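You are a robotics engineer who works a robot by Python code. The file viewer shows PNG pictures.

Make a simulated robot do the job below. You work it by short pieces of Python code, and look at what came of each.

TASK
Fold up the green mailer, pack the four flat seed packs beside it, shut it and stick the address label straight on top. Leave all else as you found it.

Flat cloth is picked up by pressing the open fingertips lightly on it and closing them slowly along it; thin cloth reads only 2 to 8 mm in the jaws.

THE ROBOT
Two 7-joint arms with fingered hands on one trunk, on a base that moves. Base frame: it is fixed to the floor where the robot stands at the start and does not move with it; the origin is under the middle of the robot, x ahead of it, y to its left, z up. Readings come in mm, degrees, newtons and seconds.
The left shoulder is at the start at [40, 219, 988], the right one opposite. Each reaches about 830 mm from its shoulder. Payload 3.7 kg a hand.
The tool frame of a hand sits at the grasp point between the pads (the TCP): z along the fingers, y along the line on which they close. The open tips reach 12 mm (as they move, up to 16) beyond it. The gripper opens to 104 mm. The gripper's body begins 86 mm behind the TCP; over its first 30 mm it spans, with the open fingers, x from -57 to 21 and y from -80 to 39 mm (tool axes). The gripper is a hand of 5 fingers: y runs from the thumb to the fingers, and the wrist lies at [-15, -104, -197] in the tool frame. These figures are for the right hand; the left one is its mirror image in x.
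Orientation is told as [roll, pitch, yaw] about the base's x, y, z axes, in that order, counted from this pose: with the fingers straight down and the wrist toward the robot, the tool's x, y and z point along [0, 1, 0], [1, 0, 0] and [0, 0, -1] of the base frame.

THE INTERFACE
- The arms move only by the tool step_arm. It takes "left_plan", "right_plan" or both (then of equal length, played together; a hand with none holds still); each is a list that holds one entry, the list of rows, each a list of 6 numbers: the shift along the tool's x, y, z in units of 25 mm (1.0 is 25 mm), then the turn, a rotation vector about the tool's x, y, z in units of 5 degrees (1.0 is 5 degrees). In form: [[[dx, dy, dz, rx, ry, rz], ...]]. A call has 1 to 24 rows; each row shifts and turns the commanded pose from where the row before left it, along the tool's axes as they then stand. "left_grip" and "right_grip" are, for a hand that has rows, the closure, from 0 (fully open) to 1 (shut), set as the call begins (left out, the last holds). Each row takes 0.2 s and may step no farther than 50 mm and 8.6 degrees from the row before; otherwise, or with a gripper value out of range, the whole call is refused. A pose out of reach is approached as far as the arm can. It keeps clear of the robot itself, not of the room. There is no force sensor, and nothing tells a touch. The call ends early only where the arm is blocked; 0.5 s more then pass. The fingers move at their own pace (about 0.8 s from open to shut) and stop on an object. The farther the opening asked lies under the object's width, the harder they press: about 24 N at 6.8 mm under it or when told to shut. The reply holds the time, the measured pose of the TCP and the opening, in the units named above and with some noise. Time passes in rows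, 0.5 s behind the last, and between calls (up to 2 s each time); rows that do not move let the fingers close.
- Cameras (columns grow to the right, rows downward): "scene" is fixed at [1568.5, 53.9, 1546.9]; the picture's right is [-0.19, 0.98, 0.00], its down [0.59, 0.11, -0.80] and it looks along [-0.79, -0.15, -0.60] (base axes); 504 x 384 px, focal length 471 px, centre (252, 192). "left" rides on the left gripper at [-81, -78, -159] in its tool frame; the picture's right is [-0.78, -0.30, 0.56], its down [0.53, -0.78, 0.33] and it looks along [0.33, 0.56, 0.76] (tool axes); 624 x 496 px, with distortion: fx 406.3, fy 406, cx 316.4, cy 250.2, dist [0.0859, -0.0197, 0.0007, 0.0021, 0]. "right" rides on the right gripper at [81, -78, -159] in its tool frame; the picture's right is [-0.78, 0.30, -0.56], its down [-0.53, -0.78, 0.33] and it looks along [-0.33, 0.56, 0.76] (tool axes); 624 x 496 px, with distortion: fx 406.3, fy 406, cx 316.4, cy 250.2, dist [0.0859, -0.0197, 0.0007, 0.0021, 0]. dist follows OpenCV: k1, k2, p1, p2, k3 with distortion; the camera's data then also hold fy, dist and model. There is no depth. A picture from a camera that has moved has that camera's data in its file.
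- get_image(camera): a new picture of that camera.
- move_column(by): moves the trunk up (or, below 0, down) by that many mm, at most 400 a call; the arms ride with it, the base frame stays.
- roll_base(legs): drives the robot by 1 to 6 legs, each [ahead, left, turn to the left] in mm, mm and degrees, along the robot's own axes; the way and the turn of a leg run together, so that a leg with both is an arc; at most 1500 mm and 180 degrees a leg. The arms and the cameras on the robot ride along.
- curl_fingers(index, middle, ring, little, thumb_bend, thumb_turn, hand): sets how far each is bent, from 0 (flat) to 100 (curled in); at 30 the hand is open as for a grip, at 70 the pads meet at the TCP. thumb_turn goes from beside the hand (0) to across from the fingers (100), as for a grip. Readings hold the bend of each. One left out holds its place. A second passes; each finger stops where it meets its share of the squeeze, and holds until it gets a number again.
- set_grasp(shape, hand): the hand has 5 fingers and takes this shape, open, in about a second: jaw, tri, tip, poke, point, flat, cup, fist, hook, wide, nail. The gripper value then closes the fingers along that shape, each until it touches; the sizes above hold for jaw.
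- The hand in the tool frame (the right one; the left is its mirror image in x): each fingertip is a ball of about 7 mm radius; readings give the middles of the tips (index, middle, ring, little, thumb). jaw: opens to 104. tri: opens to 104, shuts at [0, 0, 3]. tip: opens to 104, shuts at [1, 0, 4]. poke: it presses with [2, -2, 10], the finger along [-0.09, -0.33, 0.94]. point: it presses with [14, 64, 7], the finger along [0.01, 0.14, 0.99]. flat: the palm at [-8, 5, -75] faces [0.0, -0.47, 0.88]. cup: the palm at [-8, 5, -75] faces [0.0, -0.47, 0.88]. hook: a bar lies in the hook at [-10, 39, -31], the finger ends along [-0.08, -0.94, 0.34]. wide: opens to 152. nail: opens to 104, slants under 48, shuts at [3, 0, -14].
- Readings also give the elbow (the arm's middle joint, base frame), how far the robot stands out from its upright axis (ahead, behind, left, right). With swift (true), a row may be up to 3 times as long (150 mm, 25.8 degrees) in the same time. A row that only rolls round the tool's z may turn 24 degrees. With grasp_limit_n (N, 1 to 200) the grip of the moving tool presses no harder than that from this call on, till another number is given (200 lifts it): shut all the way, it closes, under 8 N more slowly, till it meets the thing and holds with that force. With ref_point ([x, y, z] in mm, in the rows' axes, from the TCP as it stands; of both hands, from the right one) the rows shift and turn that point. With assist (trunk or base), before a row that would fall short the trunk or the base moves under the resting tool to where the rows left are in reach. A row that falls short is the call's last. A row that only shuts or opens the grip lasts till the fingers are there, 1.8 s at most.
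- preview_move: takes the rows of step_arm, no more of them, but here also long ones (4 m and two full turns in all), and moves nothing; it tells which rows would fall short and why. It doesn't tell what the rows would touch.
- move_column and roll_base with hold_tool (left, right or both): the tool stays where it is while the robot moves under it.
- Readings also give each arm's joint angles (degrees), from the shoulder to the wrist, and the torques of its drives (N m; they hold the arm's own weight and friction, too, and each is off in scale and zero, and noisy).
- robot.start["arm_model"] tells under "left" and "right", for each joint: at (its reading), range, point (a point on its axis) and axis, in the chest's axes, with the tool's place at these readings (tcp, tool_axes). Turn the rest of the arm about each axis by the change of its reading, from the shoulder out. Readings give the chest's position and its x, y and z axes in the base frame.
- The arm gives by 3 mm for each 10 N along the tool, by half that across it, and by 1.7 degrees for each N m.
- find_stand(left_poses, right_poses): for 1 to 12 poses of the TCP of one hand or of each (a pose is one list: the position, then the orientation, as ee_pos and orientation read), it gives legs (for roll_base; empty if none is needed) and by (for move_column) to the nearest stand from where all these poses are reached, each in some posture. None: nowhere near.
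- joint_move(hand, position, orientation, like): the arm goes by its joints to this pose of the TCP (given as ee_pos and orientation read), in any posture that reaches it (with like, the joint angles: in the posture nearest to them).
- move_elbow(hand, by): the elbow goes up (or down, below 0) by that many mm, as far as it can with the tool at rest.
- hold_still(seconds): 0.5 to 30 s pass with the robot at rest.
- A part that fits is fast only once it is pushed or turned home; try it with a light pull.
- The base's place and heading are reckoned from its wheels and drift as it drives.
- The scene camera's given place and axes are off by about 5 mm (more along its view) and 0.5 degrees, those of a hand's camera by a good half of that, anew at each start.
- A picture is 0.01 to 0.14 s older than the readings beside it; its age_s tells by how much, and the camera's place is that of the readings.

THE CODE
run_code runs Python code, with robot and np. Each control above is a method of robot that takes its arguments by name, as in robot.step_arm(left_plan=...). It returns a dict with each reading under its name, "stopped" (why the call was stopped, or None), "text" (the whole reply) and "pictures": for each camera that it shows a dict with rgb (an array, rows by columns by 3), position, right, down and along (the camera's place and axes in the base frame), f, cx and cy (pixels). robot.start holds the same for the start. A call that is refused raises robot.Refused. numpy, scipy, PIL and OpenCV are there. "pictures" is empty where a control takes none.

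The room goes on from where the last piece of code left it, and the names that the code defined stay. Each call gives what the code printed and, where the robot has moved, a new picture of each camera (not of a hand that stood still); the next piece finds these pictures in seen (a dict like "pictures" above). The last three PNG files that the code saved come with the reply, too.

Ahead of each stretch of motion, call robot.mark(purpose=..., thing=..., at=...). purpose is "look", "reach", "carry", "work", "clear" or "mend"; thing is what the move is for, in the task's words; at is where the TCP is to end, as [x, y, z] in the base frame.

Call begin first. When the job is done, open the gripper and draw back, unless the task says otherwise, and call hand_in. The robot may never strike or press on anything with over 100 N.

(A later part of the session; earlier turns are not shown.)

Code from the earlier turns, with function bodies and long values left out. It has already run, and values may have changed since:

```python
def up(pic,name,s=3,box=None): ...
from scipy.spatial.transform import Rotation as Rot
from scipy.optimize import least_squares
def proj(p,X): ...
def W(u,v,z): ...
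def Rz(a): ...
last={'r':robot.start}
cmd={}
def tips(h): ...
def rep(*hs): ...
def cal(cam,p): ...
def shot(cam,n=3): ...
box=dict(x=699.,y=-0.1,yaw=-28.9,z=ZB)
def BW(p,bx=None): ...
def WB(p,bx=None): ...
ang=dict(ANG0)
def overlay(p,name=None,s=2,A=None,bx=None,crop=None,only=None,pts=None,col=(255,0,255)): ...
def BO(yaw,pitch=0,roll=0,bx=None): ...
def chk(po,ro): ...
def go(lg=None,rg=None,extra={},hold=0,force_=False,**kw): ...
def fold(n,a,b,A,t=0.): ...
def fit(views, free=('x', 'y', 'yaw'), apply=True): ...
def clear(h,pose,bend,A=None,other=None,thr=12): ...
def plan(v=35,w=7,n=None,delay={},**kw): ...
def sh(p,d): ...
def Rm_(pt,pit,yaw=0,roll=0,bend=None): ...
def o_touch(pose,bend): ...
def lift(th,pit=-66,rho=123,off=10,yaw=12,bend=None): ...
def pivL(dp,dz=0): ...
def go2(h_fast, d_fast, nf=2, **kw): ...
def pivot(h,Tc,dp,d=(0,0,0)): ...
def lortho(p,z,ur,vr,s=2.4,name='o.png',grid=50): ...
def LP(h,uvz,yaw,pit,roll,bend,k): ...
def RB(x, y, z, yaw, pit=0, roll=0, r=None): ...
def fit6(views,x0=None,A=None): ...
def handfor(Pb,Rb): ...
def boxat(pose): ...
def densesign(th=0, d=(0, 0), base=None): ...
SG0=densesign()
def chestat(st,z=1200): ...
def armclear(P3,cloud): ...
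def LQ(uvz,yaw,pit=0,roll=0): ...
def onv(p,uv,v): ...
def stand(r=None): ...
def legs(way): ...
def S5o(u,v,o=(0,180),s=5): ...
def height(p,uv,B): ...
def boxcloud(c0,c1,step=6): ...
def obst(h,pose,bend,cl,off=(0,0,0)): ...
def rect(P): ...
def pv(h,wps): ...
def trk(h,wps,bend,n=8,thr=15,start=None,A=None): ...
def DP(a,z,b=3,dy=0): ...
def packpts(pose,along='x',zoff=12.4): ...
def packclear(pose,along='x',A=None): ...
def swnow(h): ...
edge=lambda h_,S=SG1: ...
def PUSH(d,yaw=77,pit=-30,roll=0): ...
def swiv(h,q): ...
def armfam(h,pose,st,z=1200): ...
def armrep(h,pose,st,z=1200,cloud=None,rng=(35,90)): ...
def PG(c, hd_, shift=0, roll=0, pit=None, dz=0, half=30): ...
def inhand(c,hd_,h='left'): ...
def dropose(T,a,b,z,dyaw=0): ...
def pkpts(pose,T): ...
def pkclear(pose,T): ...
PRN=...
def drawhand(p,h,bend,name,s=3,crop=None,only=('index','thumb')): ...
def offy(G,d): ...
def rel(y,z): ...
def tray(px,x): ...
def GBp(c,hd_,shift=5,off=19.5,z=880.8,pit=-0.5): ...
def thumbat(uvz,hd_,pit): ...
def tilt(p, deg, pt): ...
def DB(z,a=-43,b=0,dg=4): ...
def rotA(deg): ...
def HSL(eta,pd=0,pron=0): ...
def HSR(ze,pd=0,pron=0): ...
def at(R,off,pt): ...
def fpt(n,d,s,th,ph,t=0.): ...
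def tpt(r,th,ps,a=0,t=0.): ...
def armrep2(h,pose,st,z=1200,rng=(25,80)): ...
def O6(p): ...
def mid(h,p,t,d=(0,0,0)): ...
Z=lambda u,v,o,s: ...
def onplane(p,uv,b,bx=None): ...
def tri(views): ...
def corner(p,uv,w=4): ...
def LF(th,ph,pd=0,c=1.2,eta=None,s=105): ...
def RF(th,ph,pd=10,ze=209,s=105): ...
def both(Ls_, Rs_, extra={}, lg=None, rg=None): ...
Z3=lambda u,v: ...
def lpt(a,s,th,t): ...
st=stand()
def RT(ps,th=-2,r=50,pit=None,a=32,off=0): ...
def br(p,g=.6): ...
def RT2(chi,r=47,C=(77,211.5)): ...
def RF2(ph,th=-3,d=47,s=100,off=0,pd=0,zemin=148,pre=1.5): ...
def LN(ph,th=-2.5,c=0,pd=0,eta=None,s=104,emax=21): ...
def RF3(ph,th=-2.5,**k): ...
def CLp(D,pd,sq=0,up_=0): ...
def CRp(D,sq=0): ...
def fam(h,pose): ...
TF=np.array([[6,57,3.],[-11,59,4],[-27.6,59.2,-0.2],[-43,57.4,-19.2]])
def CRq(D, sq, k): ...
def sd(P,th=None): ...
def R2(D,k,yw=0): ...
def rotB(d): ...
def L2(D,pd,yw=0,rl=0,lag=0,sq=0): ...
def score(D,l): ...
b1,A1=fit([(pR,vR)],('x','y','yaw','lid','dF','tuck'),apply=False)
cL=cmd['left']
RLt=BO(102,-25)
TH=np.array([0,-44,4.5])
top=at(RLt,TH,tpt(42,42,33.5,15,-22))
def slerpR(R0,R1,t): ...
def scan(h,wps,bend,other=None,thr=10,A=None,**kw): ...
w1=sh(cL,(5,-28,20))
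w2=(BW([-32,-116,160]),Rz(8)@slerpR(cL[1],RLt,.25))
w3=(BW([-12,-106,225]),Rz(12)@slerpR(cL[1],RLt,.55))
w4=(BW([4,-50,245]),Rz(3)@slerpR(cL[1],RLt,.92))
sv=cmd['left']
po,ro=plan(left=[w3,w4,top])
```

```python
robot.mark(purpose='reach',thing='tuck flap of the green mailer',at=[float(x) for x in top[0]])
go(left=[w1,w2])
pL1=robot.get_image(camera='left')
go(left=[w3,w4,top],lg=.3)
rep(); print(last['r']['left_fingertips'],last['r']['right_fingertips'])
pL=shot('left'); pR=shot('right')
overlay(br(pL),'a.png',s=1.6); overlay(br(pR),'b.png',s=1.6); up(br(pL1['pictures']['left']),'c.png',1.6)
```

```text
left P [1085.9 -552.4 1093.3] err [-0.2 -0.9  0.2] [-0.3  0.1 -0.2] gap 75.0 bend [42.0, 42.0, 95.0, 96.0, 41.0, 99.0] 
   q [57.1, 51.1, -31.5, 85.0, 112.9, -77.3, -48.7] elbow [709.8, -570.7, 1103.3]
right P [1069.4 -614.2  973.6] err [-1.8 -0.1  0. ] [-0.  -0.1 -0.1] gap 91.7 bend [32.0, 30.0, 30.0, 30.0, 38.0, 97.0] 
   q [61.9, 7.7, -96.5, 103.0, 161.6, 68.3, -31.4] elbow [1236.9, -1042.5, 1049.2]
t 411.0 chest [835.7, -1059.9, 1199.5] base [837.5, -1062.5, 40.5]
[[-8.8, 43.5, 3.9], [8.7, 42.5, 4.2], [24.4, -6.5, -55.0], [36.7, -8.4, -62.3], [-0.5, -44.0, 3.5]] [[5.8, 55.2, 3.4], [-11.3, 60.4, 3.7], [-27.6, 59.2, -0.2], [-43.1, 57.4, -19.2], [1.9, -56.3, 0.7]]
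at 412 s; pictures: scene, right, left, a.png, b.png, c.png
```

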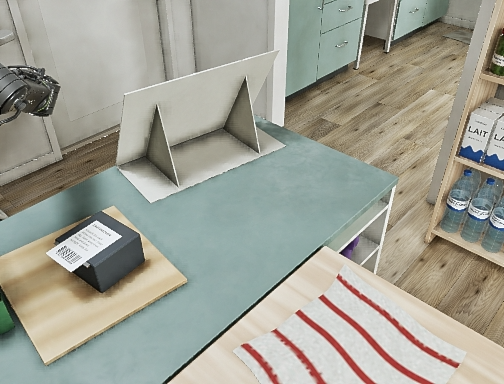

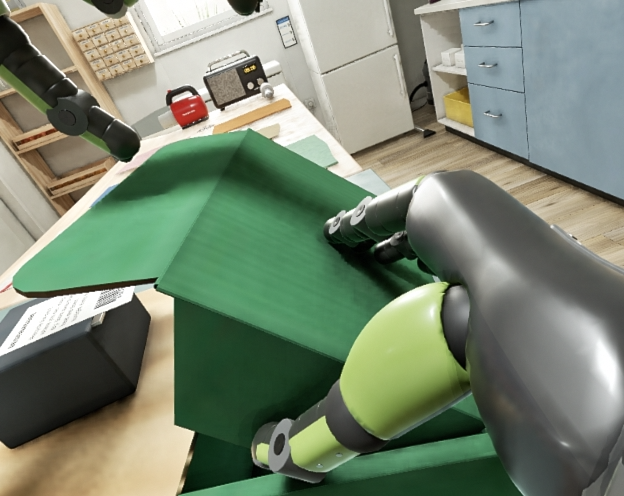

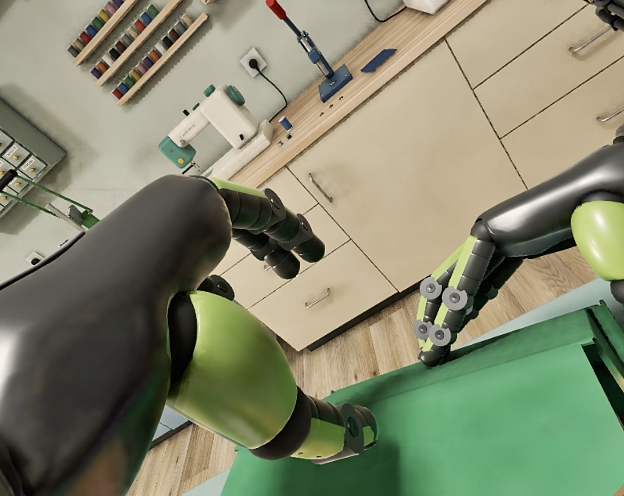

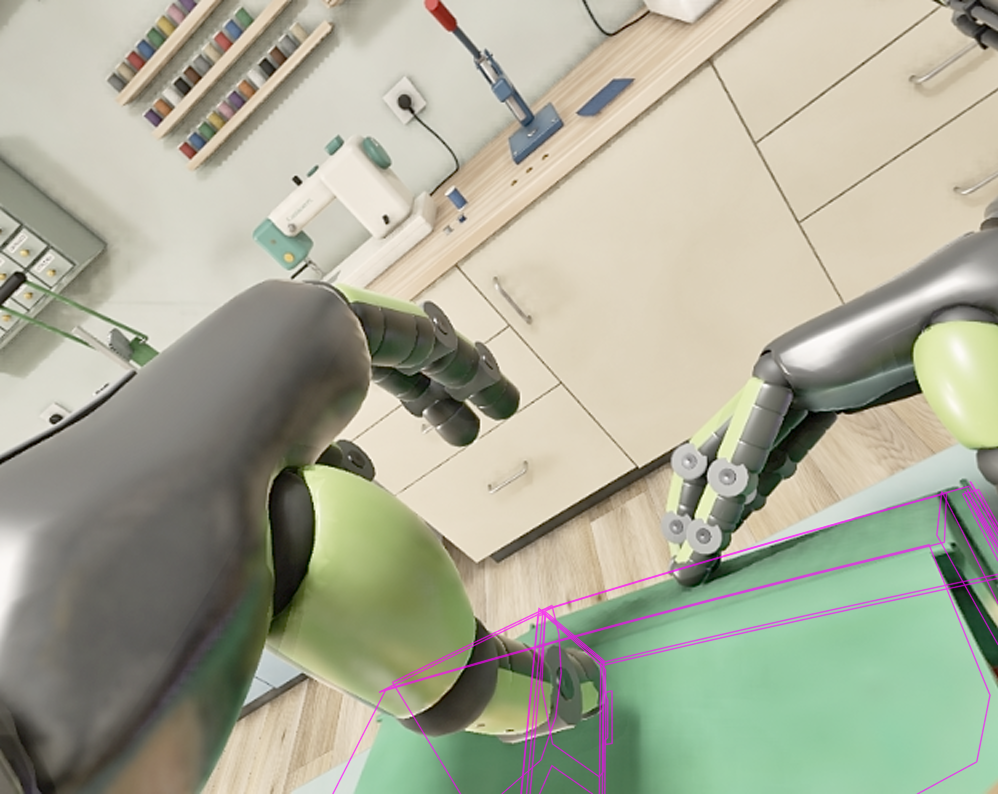

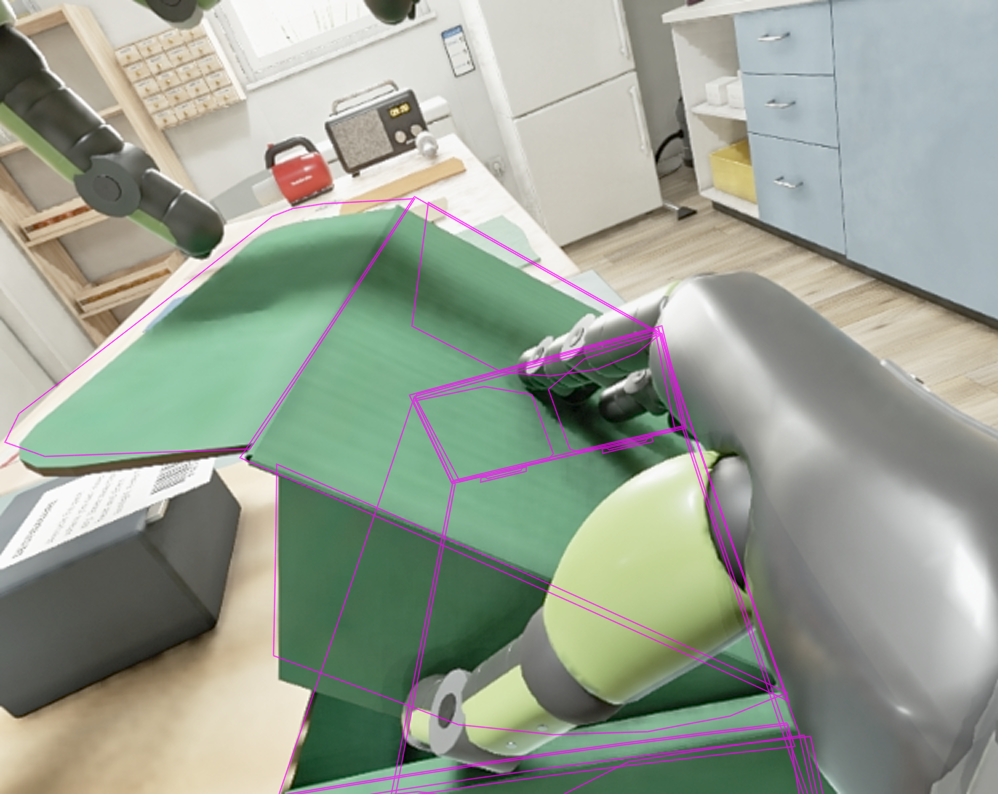

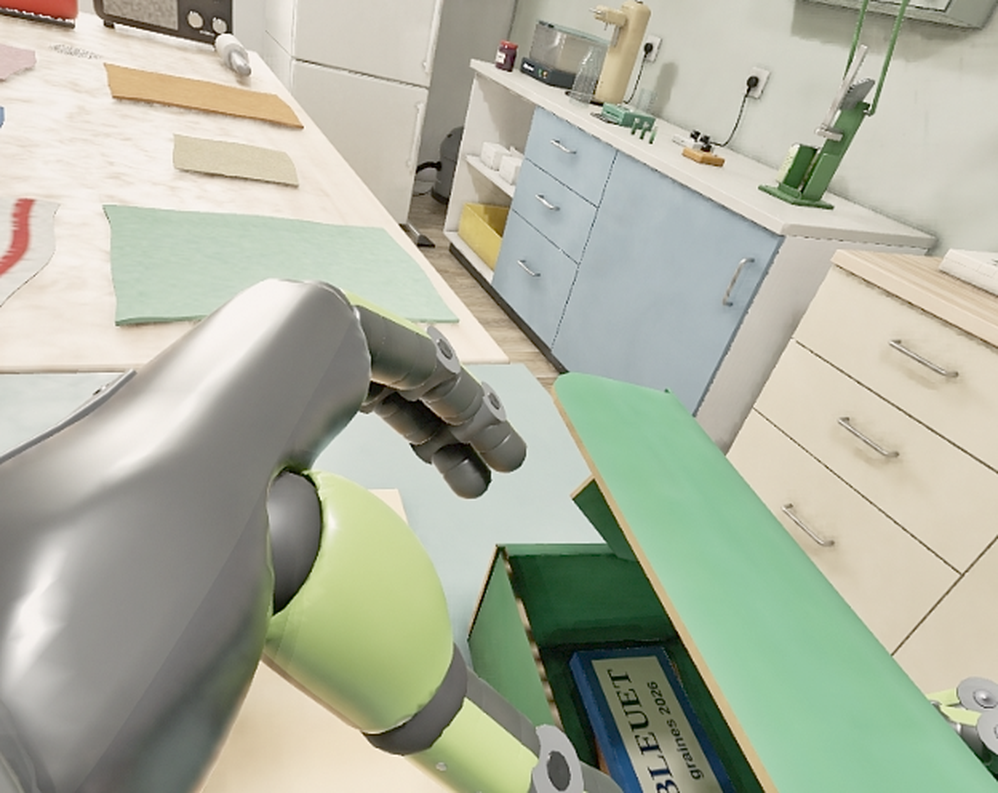

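```python
up(br(pR,.6),'a.png',3,(120,230,520,496)); up(br(pL,.7),'b.png',3,(210,280,624,496))
pL1=cal('left',pL1['pictures']['left']); up(br(pL1,.7),'c.png',3,(270,210,520,496))
```

```text
at 412 s; pictures: a.png, b.png, c.png
```

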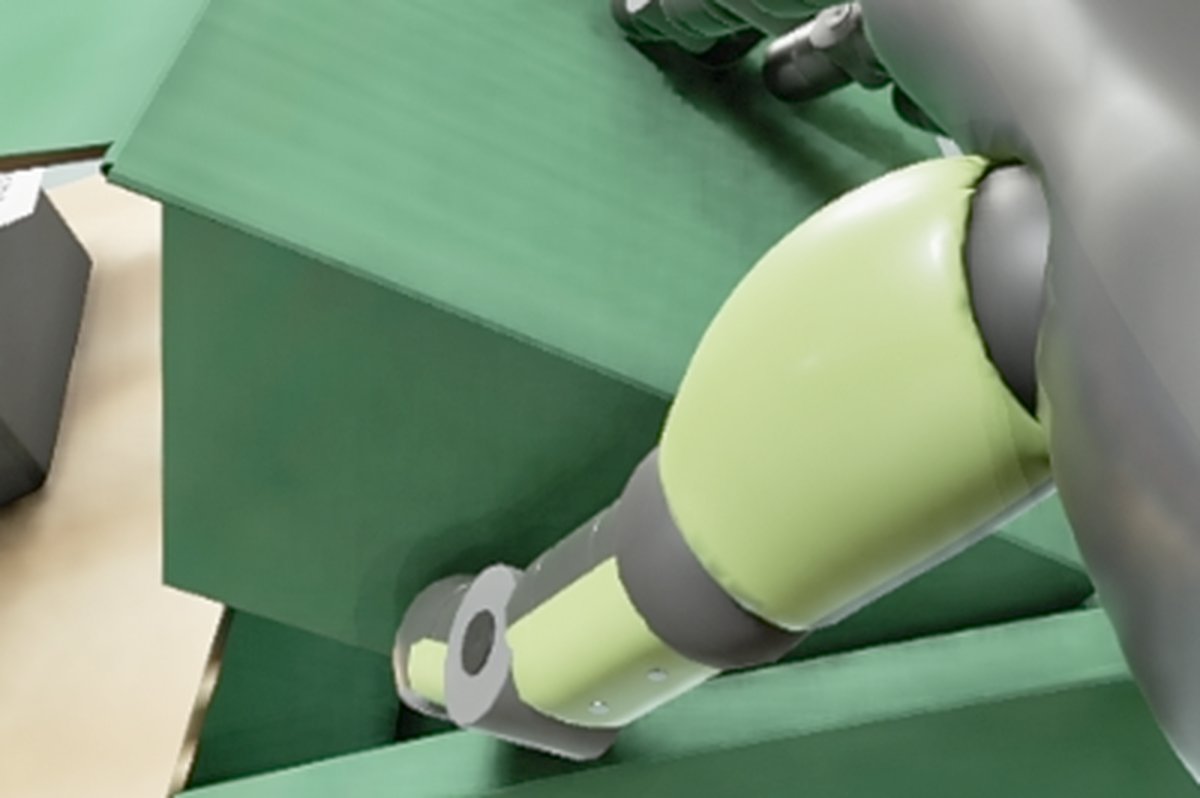

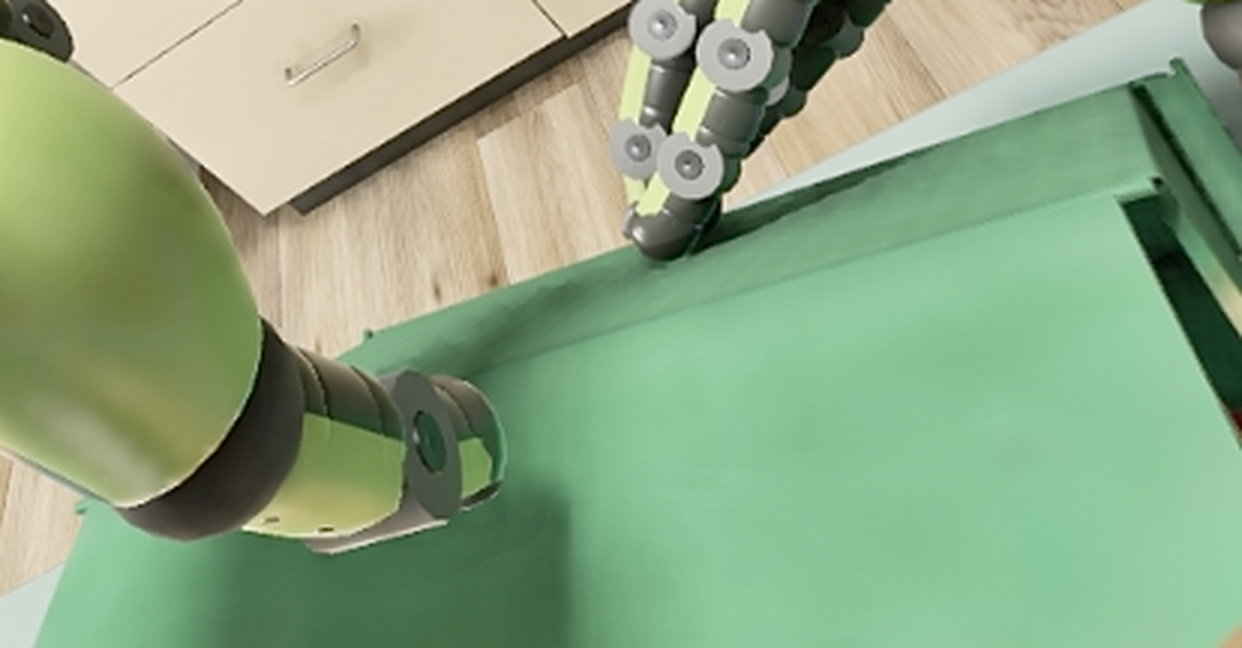

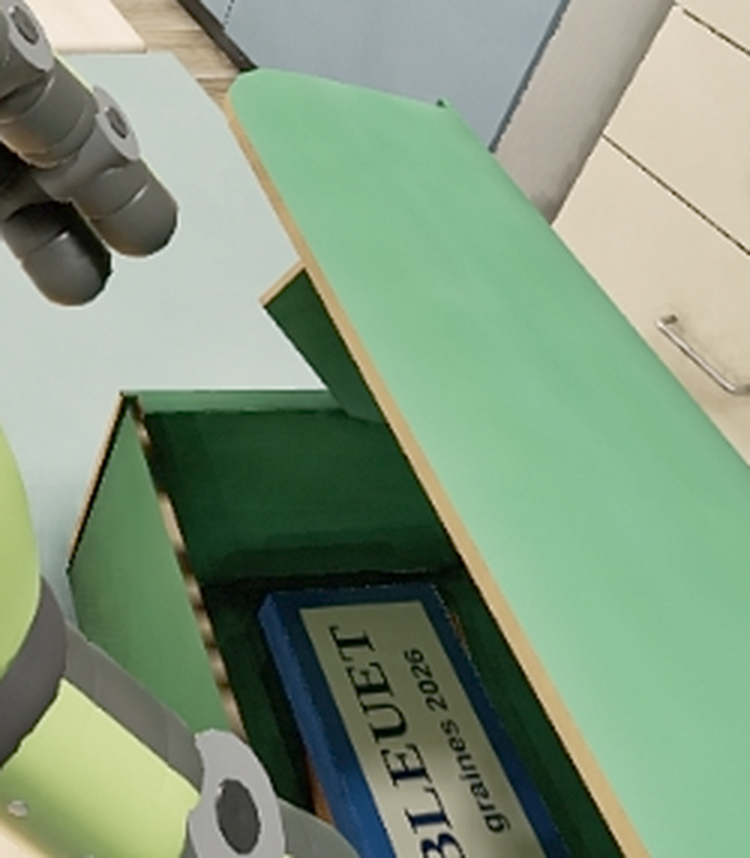

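```python
vR=[('lid',104.3,287,(155.3,287.3)),('d',104.3,280,(173.7,297.3)),('d',163,259,(174.3,423.7)),('lid',104.3,143,(483,421)),('lid',-104.3,287,(248,129.5))]
vL=[('lid',104.3,287,(596,340)),('lid',104.3,143,(587.5,308)),('o',184.3,74.5,(602.5,300)),('lid',-104.3,287,(235.5,450)),('o',-184.3,74.5,(332.5,390.5))]
vL1=[('o',-184.3,-74.5,(310.3,340.7)),('o',-115,-74.5,(292.3,400)),('d',-163,259,(357,310)),('lid',-104.3,287,(417.3,243.3))]
old=dict(box)
for v in ([(pR,vR)],[(pL,vL)],[(pL1,vL1)]):
    b_,A_=fit(v,('x','y','yaw','lid'),apply=False); print(WB([b_['x'],b_['y'],b_['z']]))
b1,A1=fit([(pR,vR),(pL,vL),(pL1,vL1)],('x','y','yaw','lid','dN','dF'),apply=True)
HP=BW([0,74.7,68.3]); aax=Rz(box['yaw'])@np.array([1.,0,0]); bax=Rz(box['yaw'])@np.array([0,1.,0])
overlay(br(pL),'a.png',s=1.6,pts=np.vstack([tips('left'),tips('right')])); overlay(br(pR),'b.png',s=1.6,pts=np.vstack([tips('left'),tips('right')])); overlay(br(pL1),'c.png',s=1.6)
print(WB(tips('left')),WB(tips('right')),sd(tips('right')))
print(Rz(box['yaw']).T@cmd['right'][1])
```

```text
res [-3.4  0.9 -1.2 -1.4  2.1 -7.5  9.4  0.5 -3.6 -0.3]
{'x': 1103.8, 'y': -556.4, 'yaw': -131.0, 'lid': 43.2} local [ 624.  -290.7] -102.2
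[-1.8 -4.9  0. ]
res [ 0.8  0.1 -1.9 -0.5  0.4  0.9 -0.4 -0.8 -0.2  0.1]
{'x': 1102.0, 'y': -558.2, 'yaw': -131.7, 'lid': 42.9} local [ 623.3 -293.2] -102.9
[ 0.8 -4.9  0. ]
res [-0.5 -0.5 -1.9 -1.3  4.3  6.1 -0.1 -0.7]
{'x': 1099.3, 'y': -562.3, 'yaw': -134.5, 'lid': 45.1} local [ 623. -298.] -105.7
[ 5.6 -3.9  0. ]
res [-4.1  3.4 -1.7  1.3  0.1  0.  13.   6.5 -0.3 -1.  -2.  -1.  -4.1 -2.1 -1.9 -0.7 -0.1 -2.2 -0.7 -1.4 -7.  -2.2 -7.7 -2.8  1.4 -0.8 -2.3 -8.4]
{'x': 1103.8, 'y': -558.9, 'yaw': -131.7, 'lid': 43.2, 'dN': 95.3, 'dF': 88.2} local [ 625.2 -292.9] -102.9
[[  9.1  24.3 245. ]
 [ -8.   20.7 244.2]
 [-12.6 -50.4 276.9]
 [-24.  -57.1 282.7]
 [ 13.7 -55.4 208.2]] [[ 14.3  27.6 128.7]
 [  9.3  38.6 115.5]
 [ 11.9  49.6 103.1]
 [ 22.3  71.3  98.1]
 [113.1 -12.9  96.3]] [[ 14.3  76.2  -7.1]
 [  9.3  59.1  -6. ]
 [ 11.9  42.5  -5.6]
 [ 22.3  24.  -18. ]
 [113.1  80.4  44.7]]
[[ 0.  -0.9 -0.5]
 [-0.5  0.4 -0.7]
 [ 0.8  0.3 -0.5]]
at 412 s; pictures: a.png, b.png, c.png
```

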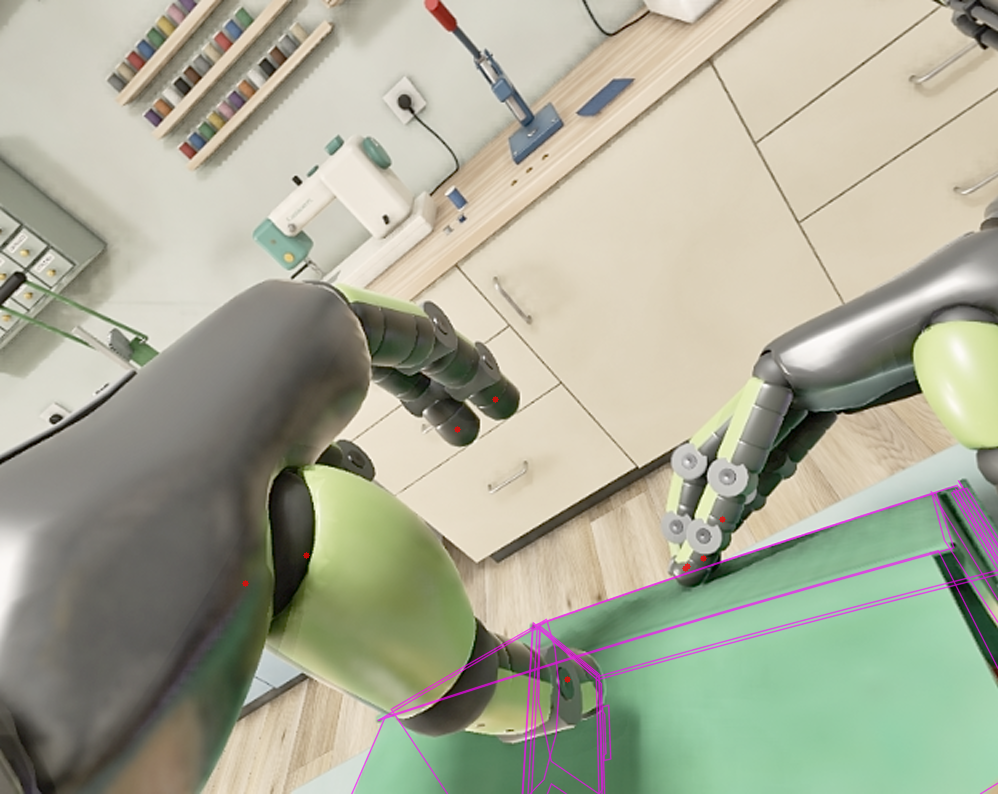

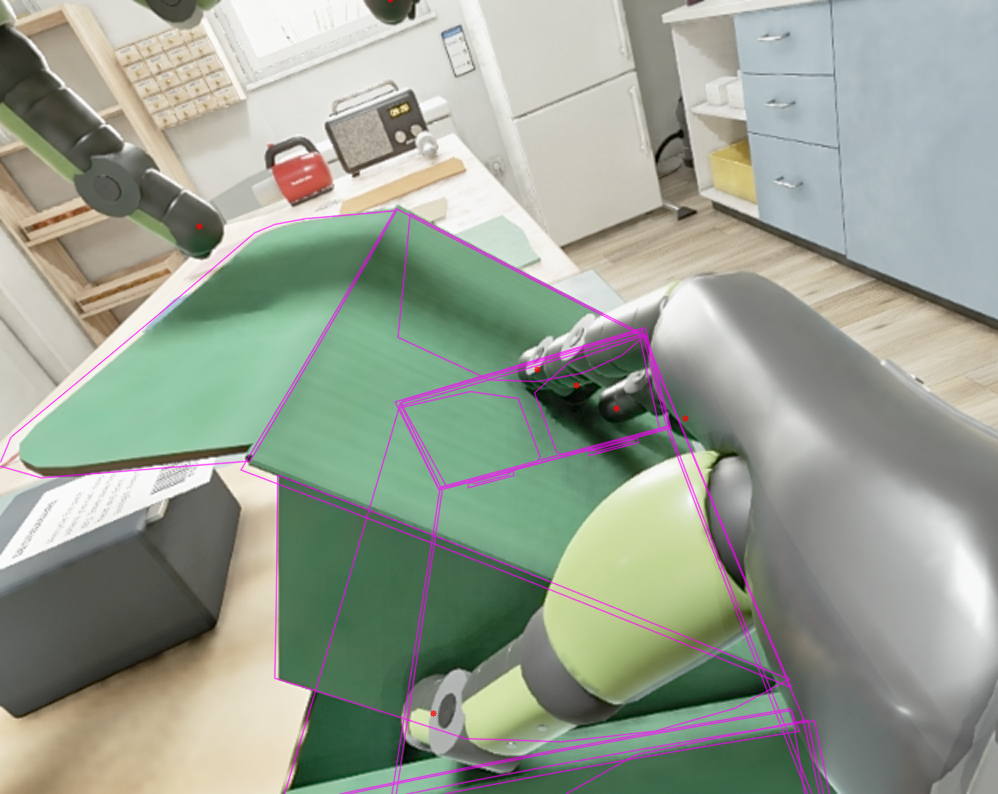

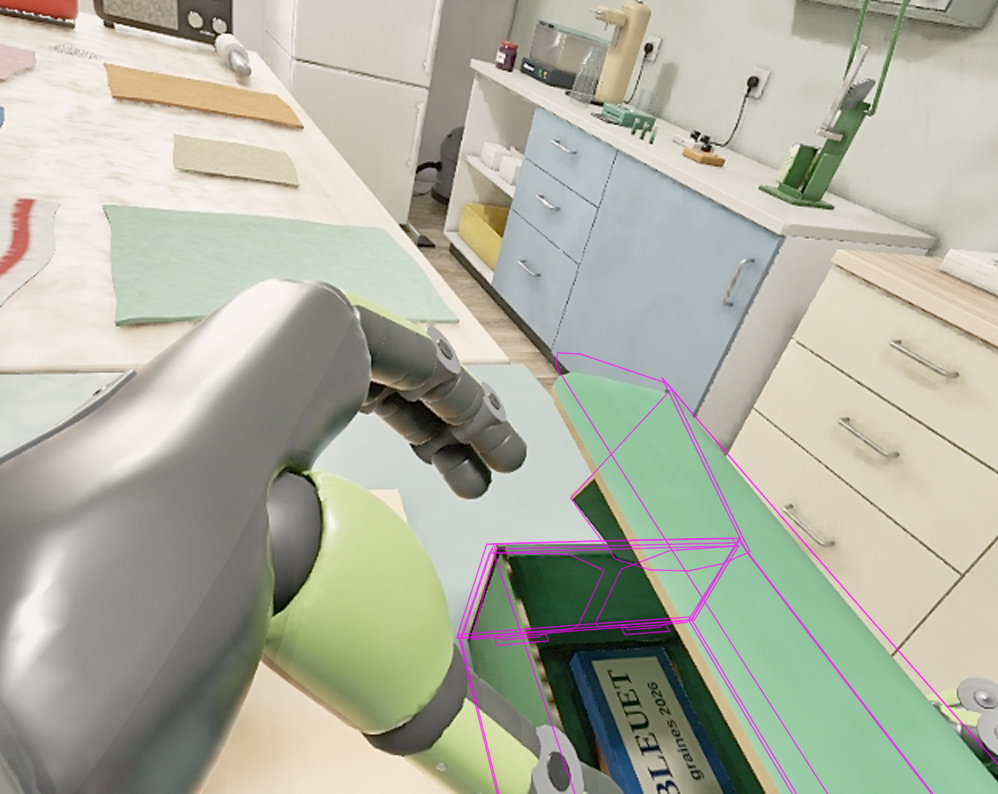

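```python
def fitT(views,free=('x','y','yaw','lid','dF','tilt')):
    P0={**box,**ang,'tilt':0.,'roll':0.}
    def pts(d,ob):
        Q=np.array([fold(o[0],o[1],o[2],d,0 if o[0]=='base' else -1.2) for o in ob]); pv_=np.array([0,-75,-2.6]) if d['tilt']>0 else np.array([0,75,-2.6])
        return BW((Q-pv_)@Rot.from_euler('xy',[d['tilt'],d['roll']],degrees=True).as_matrix().T+pv_,d)
    def f(x):
        d={**P0,**dict(zip(free,x))}; return np.concatenate([(proj(p,pts(d,ob))-np.array([o[3] for o in ob])).ravel() for p,ob in views])
    s=least_squares(f,[P0[k]+(.5 if k=='tilt' else 0) for k in free],loss='soft_l1',f_scale=2); d={**P0,**dict(zip(free,map(float,s.x)))}
    print('res',s.fun.round(1)); print({k:round(d[k],1) for k in free},'shift',WB([d['x'],d['y'],box['z']])); return d
d1=fitT([(pR,vR),(pL,vL)]); d2=fitT([(pR,vR),(pL,vL),(pL1,vL1)],('x','y','yaw','lid','dF','dN','tilt')); d3=fitT([(pR,vR)])
print(WB(np.array([W(538,-340,870),W(561,-221,870)])))
```

```text
res [-4.1  2.2 -1.7  0.  -0.5 -0.2 11.4  4.7 -1.2 -1.1 -3.7 -0.4 -5.4 -1.4 -3.3  0.1 -1.2 -0.8 -1.5 -0.3]
{'x': 1103.8, 'y': -558.0, 'yaw': -131.5, 'lid': 43.2, 'dF': 87.7, 'tilt': -0.0} shift [-0.7 -0.6  0. ]
res [-3.8  3.3 -1.4  1.2  0.3 -0.  13.2  6.4 -0.4 -1.  -2.1 -1.3 -4.2 -2.2 -2.1 -0.8 -0.1 -2.2 -0.7 -1.4 -7.  -2.1 -7.7 -2.8  1.4 -0.8 -2.3 -8.4]
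{'x': 1103.8, 'y': -558.9, 'yaw': -131.7, 'lid': 43.2, 'dF': 88.2, 'dN': 95.3, 'tilt': -0.0} shift [0. 0. 0.]
res [-2.9  0.4 -1.2 -2.1  0.4  0.3  7.7 -1.3  0.6 -0.5]
{'x': 1106.7, 'y': -555.8, 'yaw': -132.1, 'lid': 44.0, 'dF': 84.9, 'tilt': -0.0} shift [-4.3  0.1  0. ]
[[ 65.3 -74.5   6.7]
 [-55.8 -78.6   6.7]]
at 412 s; pictures: none, as the robot has not moved
```

```python
cR=cmd['right']; ang['tuck']=36; ang['dN']=89; ang['dF']=89
print(Rz(box['yaw']).T@HSR(25,8))
RB=HSR(25,8); IR=np.array([6,57.5,3.])
back=at(RB,IR,(26,76.2+7+.5,62))
print(WB(back[0]+TF@back[1].T),WB(back[0]+back[1]@[0,-60,2]),WB(back[0]+back[1]@[81,-78,-159]))
r1=sh(cR,(9,9,6)); r2=(sh(at(slerpR(cR[1],RB,.5),IR,(31,78,104)),(0,0,0))); r3=sh(back,(4,8,8))
A={**ang,'lid':45}
po,ro=plan(right=[r1,r2,r3,back],v=22)
for p in po['right']: print(WB(p[0]+p[1]@IR).round(0),clear('right',p,[30]*5,A,thr=10))
print(chk(po,ro),armrep2('right',back,st))
for th,ps,r_ in [(43,36,52),(48,46,50),(52,65,47),(55,80,45),(58,95,42),(61,109,40),(65,107,40),(70,103,40)]:
    print(th,ps,tpt(r_,th,ps,18,-9),'edge',tpt(62.5,th,ps,18,-1.4))
```

```text
[[ 0.   0.9 -0.4]
 [-0.1  0.4  0.9]
 [ 1.   0.1  0.1]]
[[25.5 83.5 62. ]
 [26.9 87.6 45.4]
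 [28.9 86.2 28.4]
 [35.3 70.6 10.7]] [-80.1  34.5  49. ] [ -28.3 -128.8  107.9]
[ 19.  38. 135.] ['middle3~lid 10', 'thumb2~dF 8']
[ 22.  45. 136.] ['thumb2~dF 5']
[ 23.  51. 135.] ['thumb2~dF -2']
[ 23.  56. 133.] ['thumb2~dF -7']
[ 24.  61. 130.] ['thumb2~dF -7']
[ 25.  65. 125.] ['little1~oF 1', 'little1~rF 2', 'little1~iF 5', 'little1~B 2', 'little1~eBF 5', 'little1~lid 6', 'thumb2~dF -10']
[ 26.  68. 120.] ['little1~oF -7', 'little1~rF -7', 'little1~iF -4', 'little1~B -7', 'little1~eBF -4', 'little1~lid -3', 'thumb2~dF -8']
[ 27.  71. 115.] ['palm~oF -12', 'palm~rF -12', 'little1~iF -9', 'thumb1~eFF 9', 'little1~B -8', 'little1~eBF -11', 'little1~lid -8', 'thumb1~dF -10']
[ 28.  74. 110.] ['palm~oF -14', 'palm~rF -11', 'little1~iF -9', 'thumb1~eFF 5', 'little1~B -9', 'palm~eBF -12', 'middle1~lid -10', 'thumb1~dF -12']
[ 30.  77. 106.] ['palm~oF -16', 'ring1~rF -10', 'palm~iF -11', 'thumb1~eFF 1', 'little1~B -8', 'palm~eBF -13', 'index1~lid -11', 'palm~dF -12', 'wrist~counter 3']
[ 32.  79. 103.] ['palm~oF -17', 'palm~rF -17', 'palm~iF -14', 'thumb1~eFF -3', 'little2~B -9', 'palm~eBF -15', 'index1~lid -9', 'palm~dF -16', 'wrist~counter -6']
[ 33.  83. 100.] ['palm~oF -17', 'palm~rF -13', 'palm~iF -17', 'cuff~F 9', 'palm~eFF -9', 'ring1~B -9', 'palm~eBF -15', 'middle1~lid -9', 'palm~dF -15', 'wrist~counter -13']
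[34. 87. 97.] ['palm~base 7', 'cuff~oF -23', 'palm~rF -19', 'palm~iF -18', 'cuff~F -9', 'cuff~eFF -21', 'ring1~B -8', 'palm~eBF -14', 'index1~lid -9', 'palm~dF -18', 'wrist~counter -19']
[34. 92. 95.] ['palm~base 3', 'cuff~oF -33', 'cuff~rF -8', 'cuff~iF -32', 'cuff~F -29', 'cuff~eFF -33', 'ring1~B -8', 'palm~eBF -1', 'index1~lid -9', 'palm~dF -6', 'wrist~counter -24']
[33. 96. 92.] ['palm~base -0', 'cuff~oF -16', 'cuff~rF 1', 'cuff~iF -19', 'cuff~F -31', 'cuff~eFF -17', 'ring2~B -8', 'middle1~lid -10', 'palm~dF 9', 'wrist~counter -27']
[32. 99. 89.] ['palm~base -3', 'cuff~oF 8', 'cuff~iF 3', 'cuff~F -31', 'cuff~eFF 6', 'middle2~B -9', 'index1~lid -10', 'wrist~counter -30']
[ 31. 101.  85.] ['palm~base -5', 'cuff~F -33', 'middle2~B -9', 'index1~lid -8', 'wrist~counter -32']
[ 30. 101.  81.] ['palm~base -8', 'cuff~F -31', 'ring2~B -7', 'index2~lid -8', 'wrist~counter -33']
[30. 98. 76.] ['palm~base -10', 'cuff~F -31', 'middle2~B -6', 'index2~lid -8', 'wrist~counter -34']
[30. 91. 70.] ['palm~base -14', 'cuff~F -32', 'index2~B -9', 'index2~lid -9', 'wrist~counter -36']
[26. 84. 62.] ['palm~base -18', 'cuff~F -31', 'middle3~B -7', 'index3~lid -2', 'wrist~counter -43']
(21, ["right hand would fall short: row 8, 9, 10, 11, 12, 13, 14, 15, 16, 17, 18, 19, 20 (row 8: the arm would meet the robot's body; short by 7.0 mm and 6.0 degrees; no clear posture reaches the last pose from here; it does with the base 0.0 mm ahead and 450.0 to the left and the trunk moved by -150.0; with assist the robot looks for a place from which the rows are in reach)"]) None
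43 36 [ 18.  -74.  192.4] edge [ 18.  -85.8 186.9]
48 46 [ 18.  -84.  170.1] edge [ 18.  -96.  161.7]
52 65 [ 18.  -85.9 143.6] edge [ 18.  -96.3 129.8]
55 80 [ 18.  -82.6 125.4] edge [ 18.  -89.6 107.7]
58 95 [ 18.  -75.7 111.3] edge [ 18.  -78.2  89.6]
61 109 [ 18.  -68.3 100.3] edge [ 18.  -64.7  76.8]
65 107 [ 18.  -71.5  90.8] edge [ 18.  -67.1  67.5]
70 103 [ 18.  -75.6  78.9] edge [ 18.  -70.8  55.7]
at 414 s; pictures: scene
```

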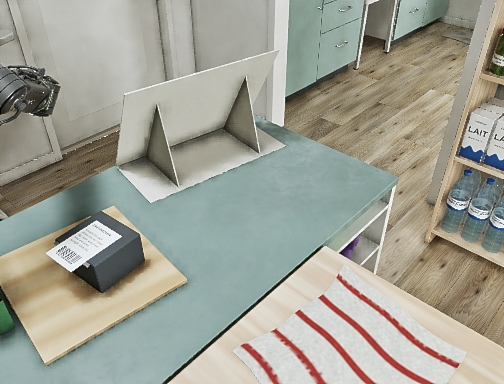

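```python
RB=HSR(153,8); print(Rz(box['yaw']).T@RB)
back=at(RB,IR,(26,76.2+7+.5,62))
print(WB(back[0]+TF@back[1].T),WB(back[0]+back[1]@[0,-60,2]),WB(back[0]+back[1]@[81,-78,-159]))
r1=sh(cR,(10,9,6)); r2=(sh(at(slerpR(cR[1],RB,.5),IR,(32,76,104)),(0,0,0))); r3=sh(back,(4,8,8))
A={**ang,'lid':45}
po,ro=plan(right=[r1,r2,r3,back],v=22)
for p in po['right']: print(WB(p[0]+p[1]@IR).round(0),clear('right',p,[30]*5,A,thr=10))
print(chk(po,ro),armrep2('right',back,st))
```

```text
[[ 0.  -0.9 -0.5]
 [-0.1  0.4 -0.9]
 [ 1.   0.1 -0.1]]
[[ 26.4  83.5  62. ]
 [ 24.2  85.9  45.1]
 [ 25.9  92.   29.2]
 [ 36.2 110.1  16.2]] [131.1  32.6  48.8] [220.3 155.3 147.8]
[ 19.  37. 135.] ['middle3~lid 9', 'thumb2~dF 8']
[ 29.  54. 127.] []
[ 32.  73. 108.] ['ring3~B 10', 'ring3~lid 10']
[31. 85. 89.] ['middle3~B 8', 'middle3~lid 8']
[30. 92. 69.] ['index3~B 10', 'index3~lid 10']
[26. 84. 62.] ['thumb2~oF 7', 'index3~B 2', 'thumb2~eBF 9', 'index3~lid 4', 'wrist~counter 6']
(6, ['every row is in reach']) (23, 25, [15, 10, -56, 97, -47, -26, 148])
at 416 s; pictures: scene
```

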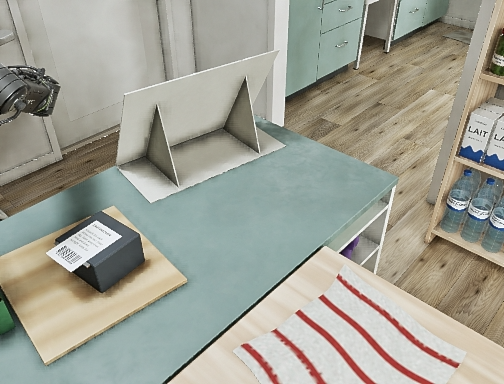

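```python
RB=HSR(153,14); back=at(RB,IR,(26,76.2+7+.5,62))
r1=sh(cR,(10,9,6)); r2=at(slerpR(cR[1],RB,.5),IR,(32,76,104)); r3=sh(back,(4,8,8))
print(clear('right',back,[30]*5,A,thr=25),WB(back[0]+TF@back[1].T))
RLt=BO(100,-24); TH=np.array([-.5,-44,3.5])
l0=at(RLt,TH,tpt(51,43,36,18,-12)); l1=at(RLt,TH,tpt(50,46.5,48,18,-9))
print(WB(cmd['left'][0]+cmd['left'][1]@TH),WB(l0[0]+l0[1]@TH),WB(l1[0]+l1[1]@TH))
po,ro=plan(left=[l0,l1],v=14); Ls_=po['left']; po,ro=plan(right=[r1,r2,r3,back],v=22); Rs_=po['right']; print(len(Ls_),len(Rs_))
d=len(Ls_)-1; Rs_=[cR]*d+Rs_; Ls_=Ls_+[Ls_[-1]]*(len(Rs_)-len(Ls_))
print([clear('right',p,[30]*5,A,(l,[42,42,95,95,42]),thr=6) for p,l in zip(Rs_,Ls_)])
robot.mark(purpose='work',thing='tuck flap of the green mailer',at=[float(x) for x in l1[0]])
r=both(Ls_,Rs_)
print(r.get('stopped')); rep(); print(last['r']['left_fingertips'],last['r']['right_fingertips'])
pL=shot('left'); pR=shot('right')
A={**ang,'lid':46,'tuck':46}
overlay(br(pL),'a.png',s=1.6,A=A); overlay(br(pR),'b.png',s=1.6,A=A)
```

```text
['thumb2~oF 7', 'thumb2~rF 20', 'thumb2~iF 13', 'index3~B 2', 'thumb2~eBF 9', 'index3~lid 4', 'thumb2~dF 21', 'little1~counter 12'] [[ 26.4  83.5  61.9]
 [ 24.2  87.6  45.5]
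 [ 25.9  95.3  30.3]
 [ 36.2 114.7  19.2]]
[ 12.9 -55.9 208. ] [ 18.  -72.5 195.1] [ 18.  -81.5 172.5]
5 6
[['ring3~lid 0', 'thumb2~dF 0'], ['ring3~lid 0', 'thumb2~dF 0'], ['ring3~lid 0', 'thumb2~dF 0'], ['ring3~lid 0', 'thumb2~dF 0'], [], [], [], [], [], ['index3~B 2', 'index3~lid 4']]
None
left P [1063.  -538.9 1057.6] err [-1.2 -0.8  0.7] [-0.1 -0.1 -0.2] gap 73.4 bend [42.0, 42.0, 95.0, 96.0, 42.0, 99.0] 
   q [52.0, 55.0, -31.6, 85.3, 115.2, -75.4, -54.1] elbow [683.9, -573.2, 1094.6]
right P [1097.9 -659.4  914.2] err [-0.2 -0.3  0.4] [-0.1 -0.2  0.2] gap 100.3 bend [31.0, 30.0, 30.0, 30.0, 32.0, 98.0] 
   q [48.8, 18.7, -96.0, 100.7, 137.9, 54.0, -5.3] elbow [1235.9, -1116.8, 994.5]
t 419.7 chest [836.4, -1058.3, 1198.0] base [837.5, -1062.5, 40.5]
[[-8.8, 43.5, 3.9], [8.7, 42.5, 4.2], [24.4, -6.5, -55.0], [36.7, -8.4, -62.3], [1.5, -45.1, 4.2]] [[6.9, 55.8, 4.3], [-10.4, 58.2, 4.1], [-27.6, 59.2, -0.2], [-43.1, 57.4, -19.2], [-0.6, -58.6, 2.2]]
at 420 s; pictures: scene, right, left, a.png, b.png
```

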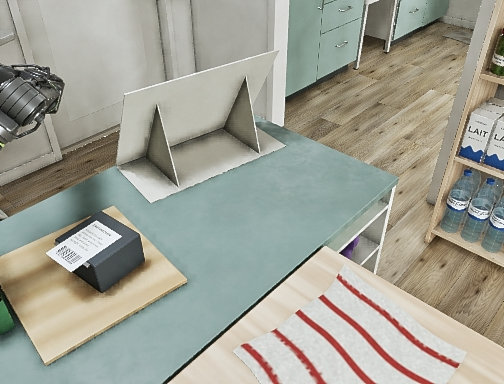

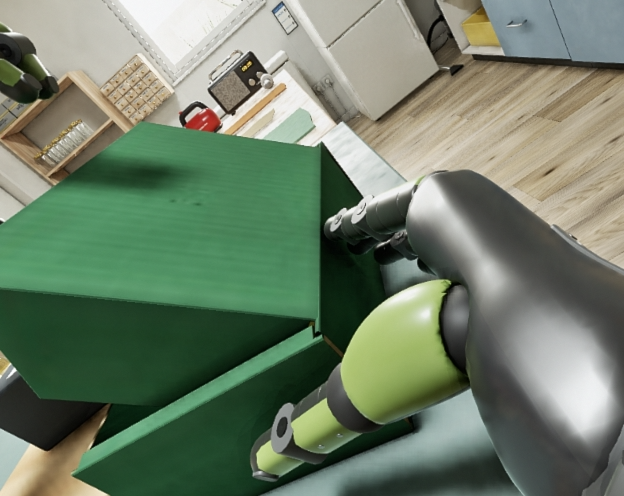

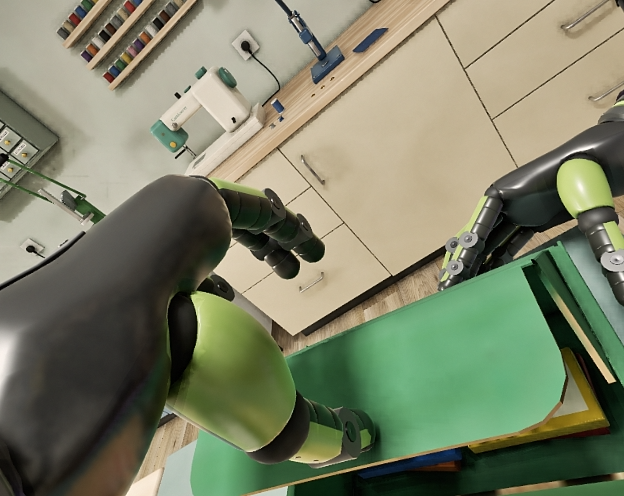

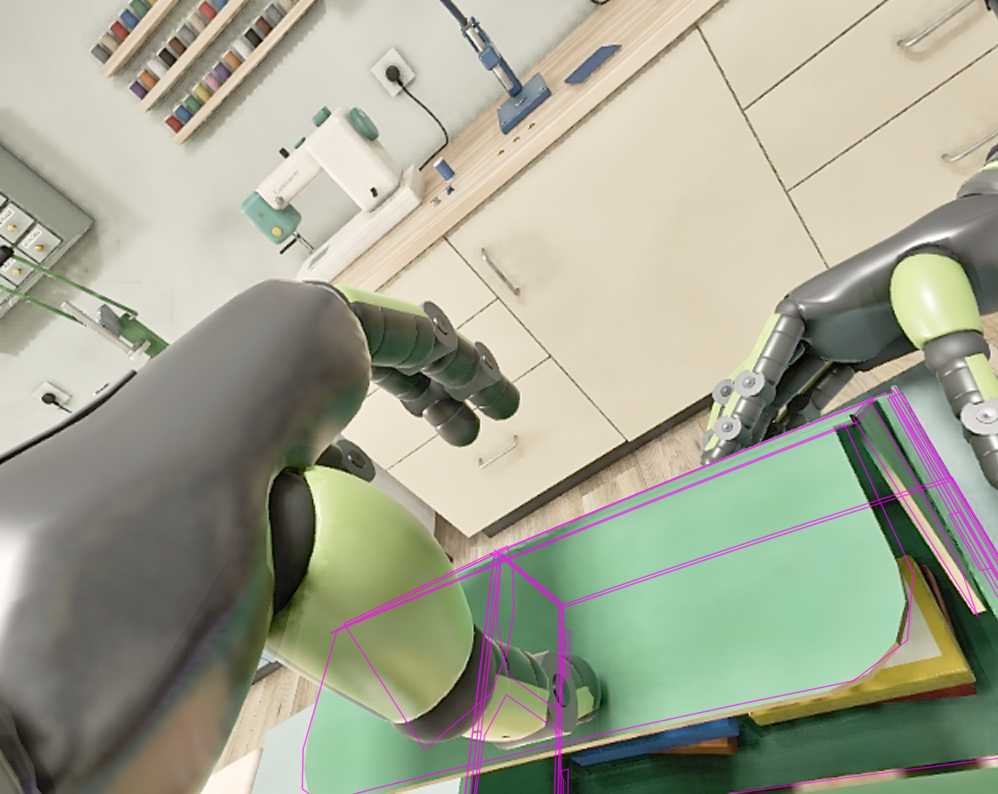

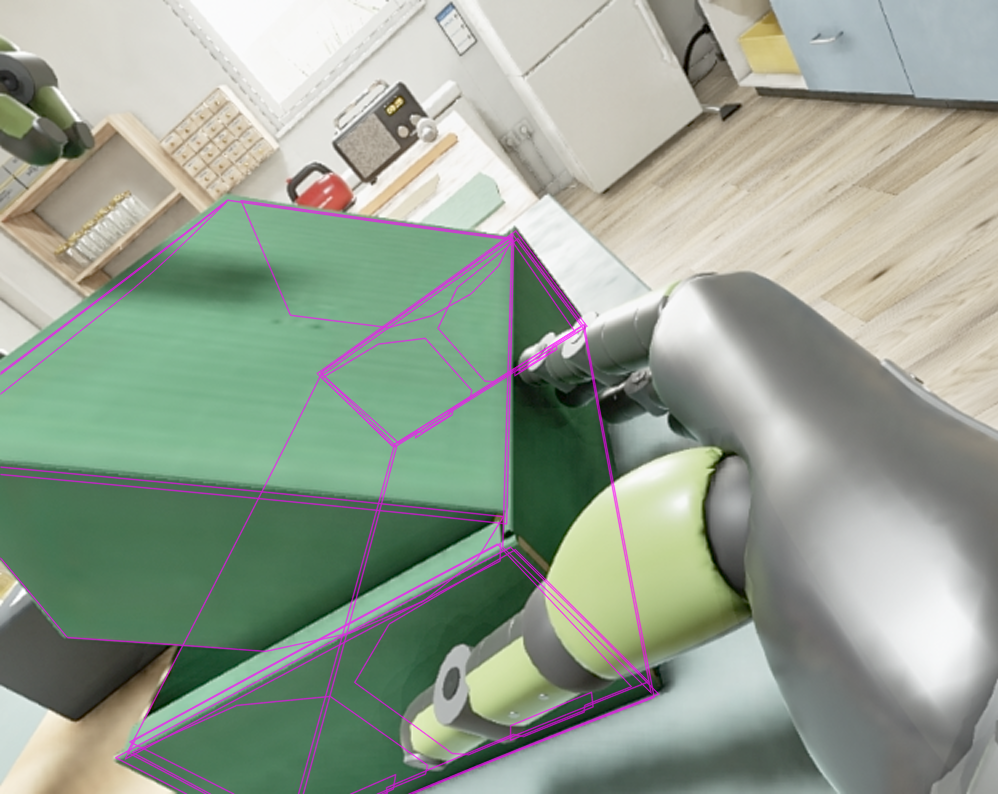

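```python
path=[(48,57,49,-24,0),(51,68,47.5,-23.5,.3),(55,76,46,-23,.6),(58,85,44.5,-22,1),(59.5,96,43,-21,1),(60.5,106,41.5,-20,1)]
Ls_=[]
for th,ps,r_,pt,c in path:
    Ls_.append(at(BO(100,pt),TH,tpt(r_,th,ps,18,-9+3*c)))
    print(WB(Ls_[-1][0]+Ls_[-1][1]@TH),clear('left',Ls_[-1],[42,42,95,95,42],{**ang,'lid':th,'tuck':ps},(cmd['right'],[30]*5),thr=12),obst('left',Ls_[-1],[42]*5,PRN))
robot.mark(purpose='work',thing='tuck flap of the green mailer',at=[float(x) for x in Ls_[-1][0]])
r=both(Ls_,[cmd['right']]*len(Ls_))
print(r.get('stopped')); rep(); print(last['r']['left_fingertips'],last['r']['right_fingertips']); print(WB(tips('left')),WB(tips('right')))
pL=shot('left'); pR=shot('right')
A={**ang,'lid':60,'tuck':102}
overlay(br(pL),'a.png',s=1.6,A=A); overlay(br(pR),'b.png',s=1.6,A=A)
```

```text
[ 18.  -83.2 160.7] ['thumb2~tuck -1'] ('thumb2', 130)
[ 18.  -83.9 143. ] ['thumb2~tuck -2'] ('thumb2', 120)
[ 18.  -83.9 126.2] ['thumb2~tuck -3'] ('thumb2', 113)
[ 18.  -80.2 112.7] ['thumb2~tuck -4'] ('thumb2', 111)
[ 18.  -73.9 104.7] ['little2~lid 5', 'thumb2~tuck -4'] ('thumb2', 114)
[ 18.  -67.4 100.3] ['little2~lid 1', 'thumb2~tuck -3'] ('thumb2', 117)
None
left P [1076.5 -546.1  982.2] err [0.6 2.1 0.3] [ 0.2  0.3 -0.2] gap 74.7 bend [42.0, 42.0, 95.0, 96.0, 41.0, 99.0] 
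   q [46.5, 52.1, -34.6, 84.9, 109.0, -71.4, -57.6] elbow [691.4, -580.9, 1071.2]
right P [1099.6 -662.5  914.3] err [ 1.5 -3.4  0.5] [-0.2 -0.1 -0.2] gap 102.1 bend [28.0, 30.0, 30.0, 30.0, 33.0, 98.0] 
   q [48.7, 18.9, -95.9, 100.8, 137.9, 54.2, -5.2] elbow [1237.3, -1119.5, 993.5]
t 421.3 chest [836.3, -1058.4, 1198.0] base [837.5, -1062.5, 40.5]
[[-8.8, 43.5, 3.9], [8.7, 42.5, 4.2], [24.4, -6.5, -55.0], [36.7, -8.4, -62.3], [-0.1, -46.8, 3.4]] [[5.8, 61.4, 1.9], [-10.8, 58.6, 4.8], [-27.6, 59.2, -0.2], [-43.1, 57.4, -19.2], [-0.6, -58.6, 2.2]]
[[ 10.1  14.3 129.8]
 [ -7.   10.5 129.2]
 [-11.3 -57.2 168.5]
 [-22.7 -63.5 174.8]
 [ 16.  -71.2 100. ]] [[ 24.6  90.   62.9]
 [ 25.8  90.3  45.9]
 [ 27.6  99.   30.8]
 [ 38.  118.4  19.7]
 [131.3  38.1  43.5]]
at 422 s; pictures: scene, left, a.png, b.png
```

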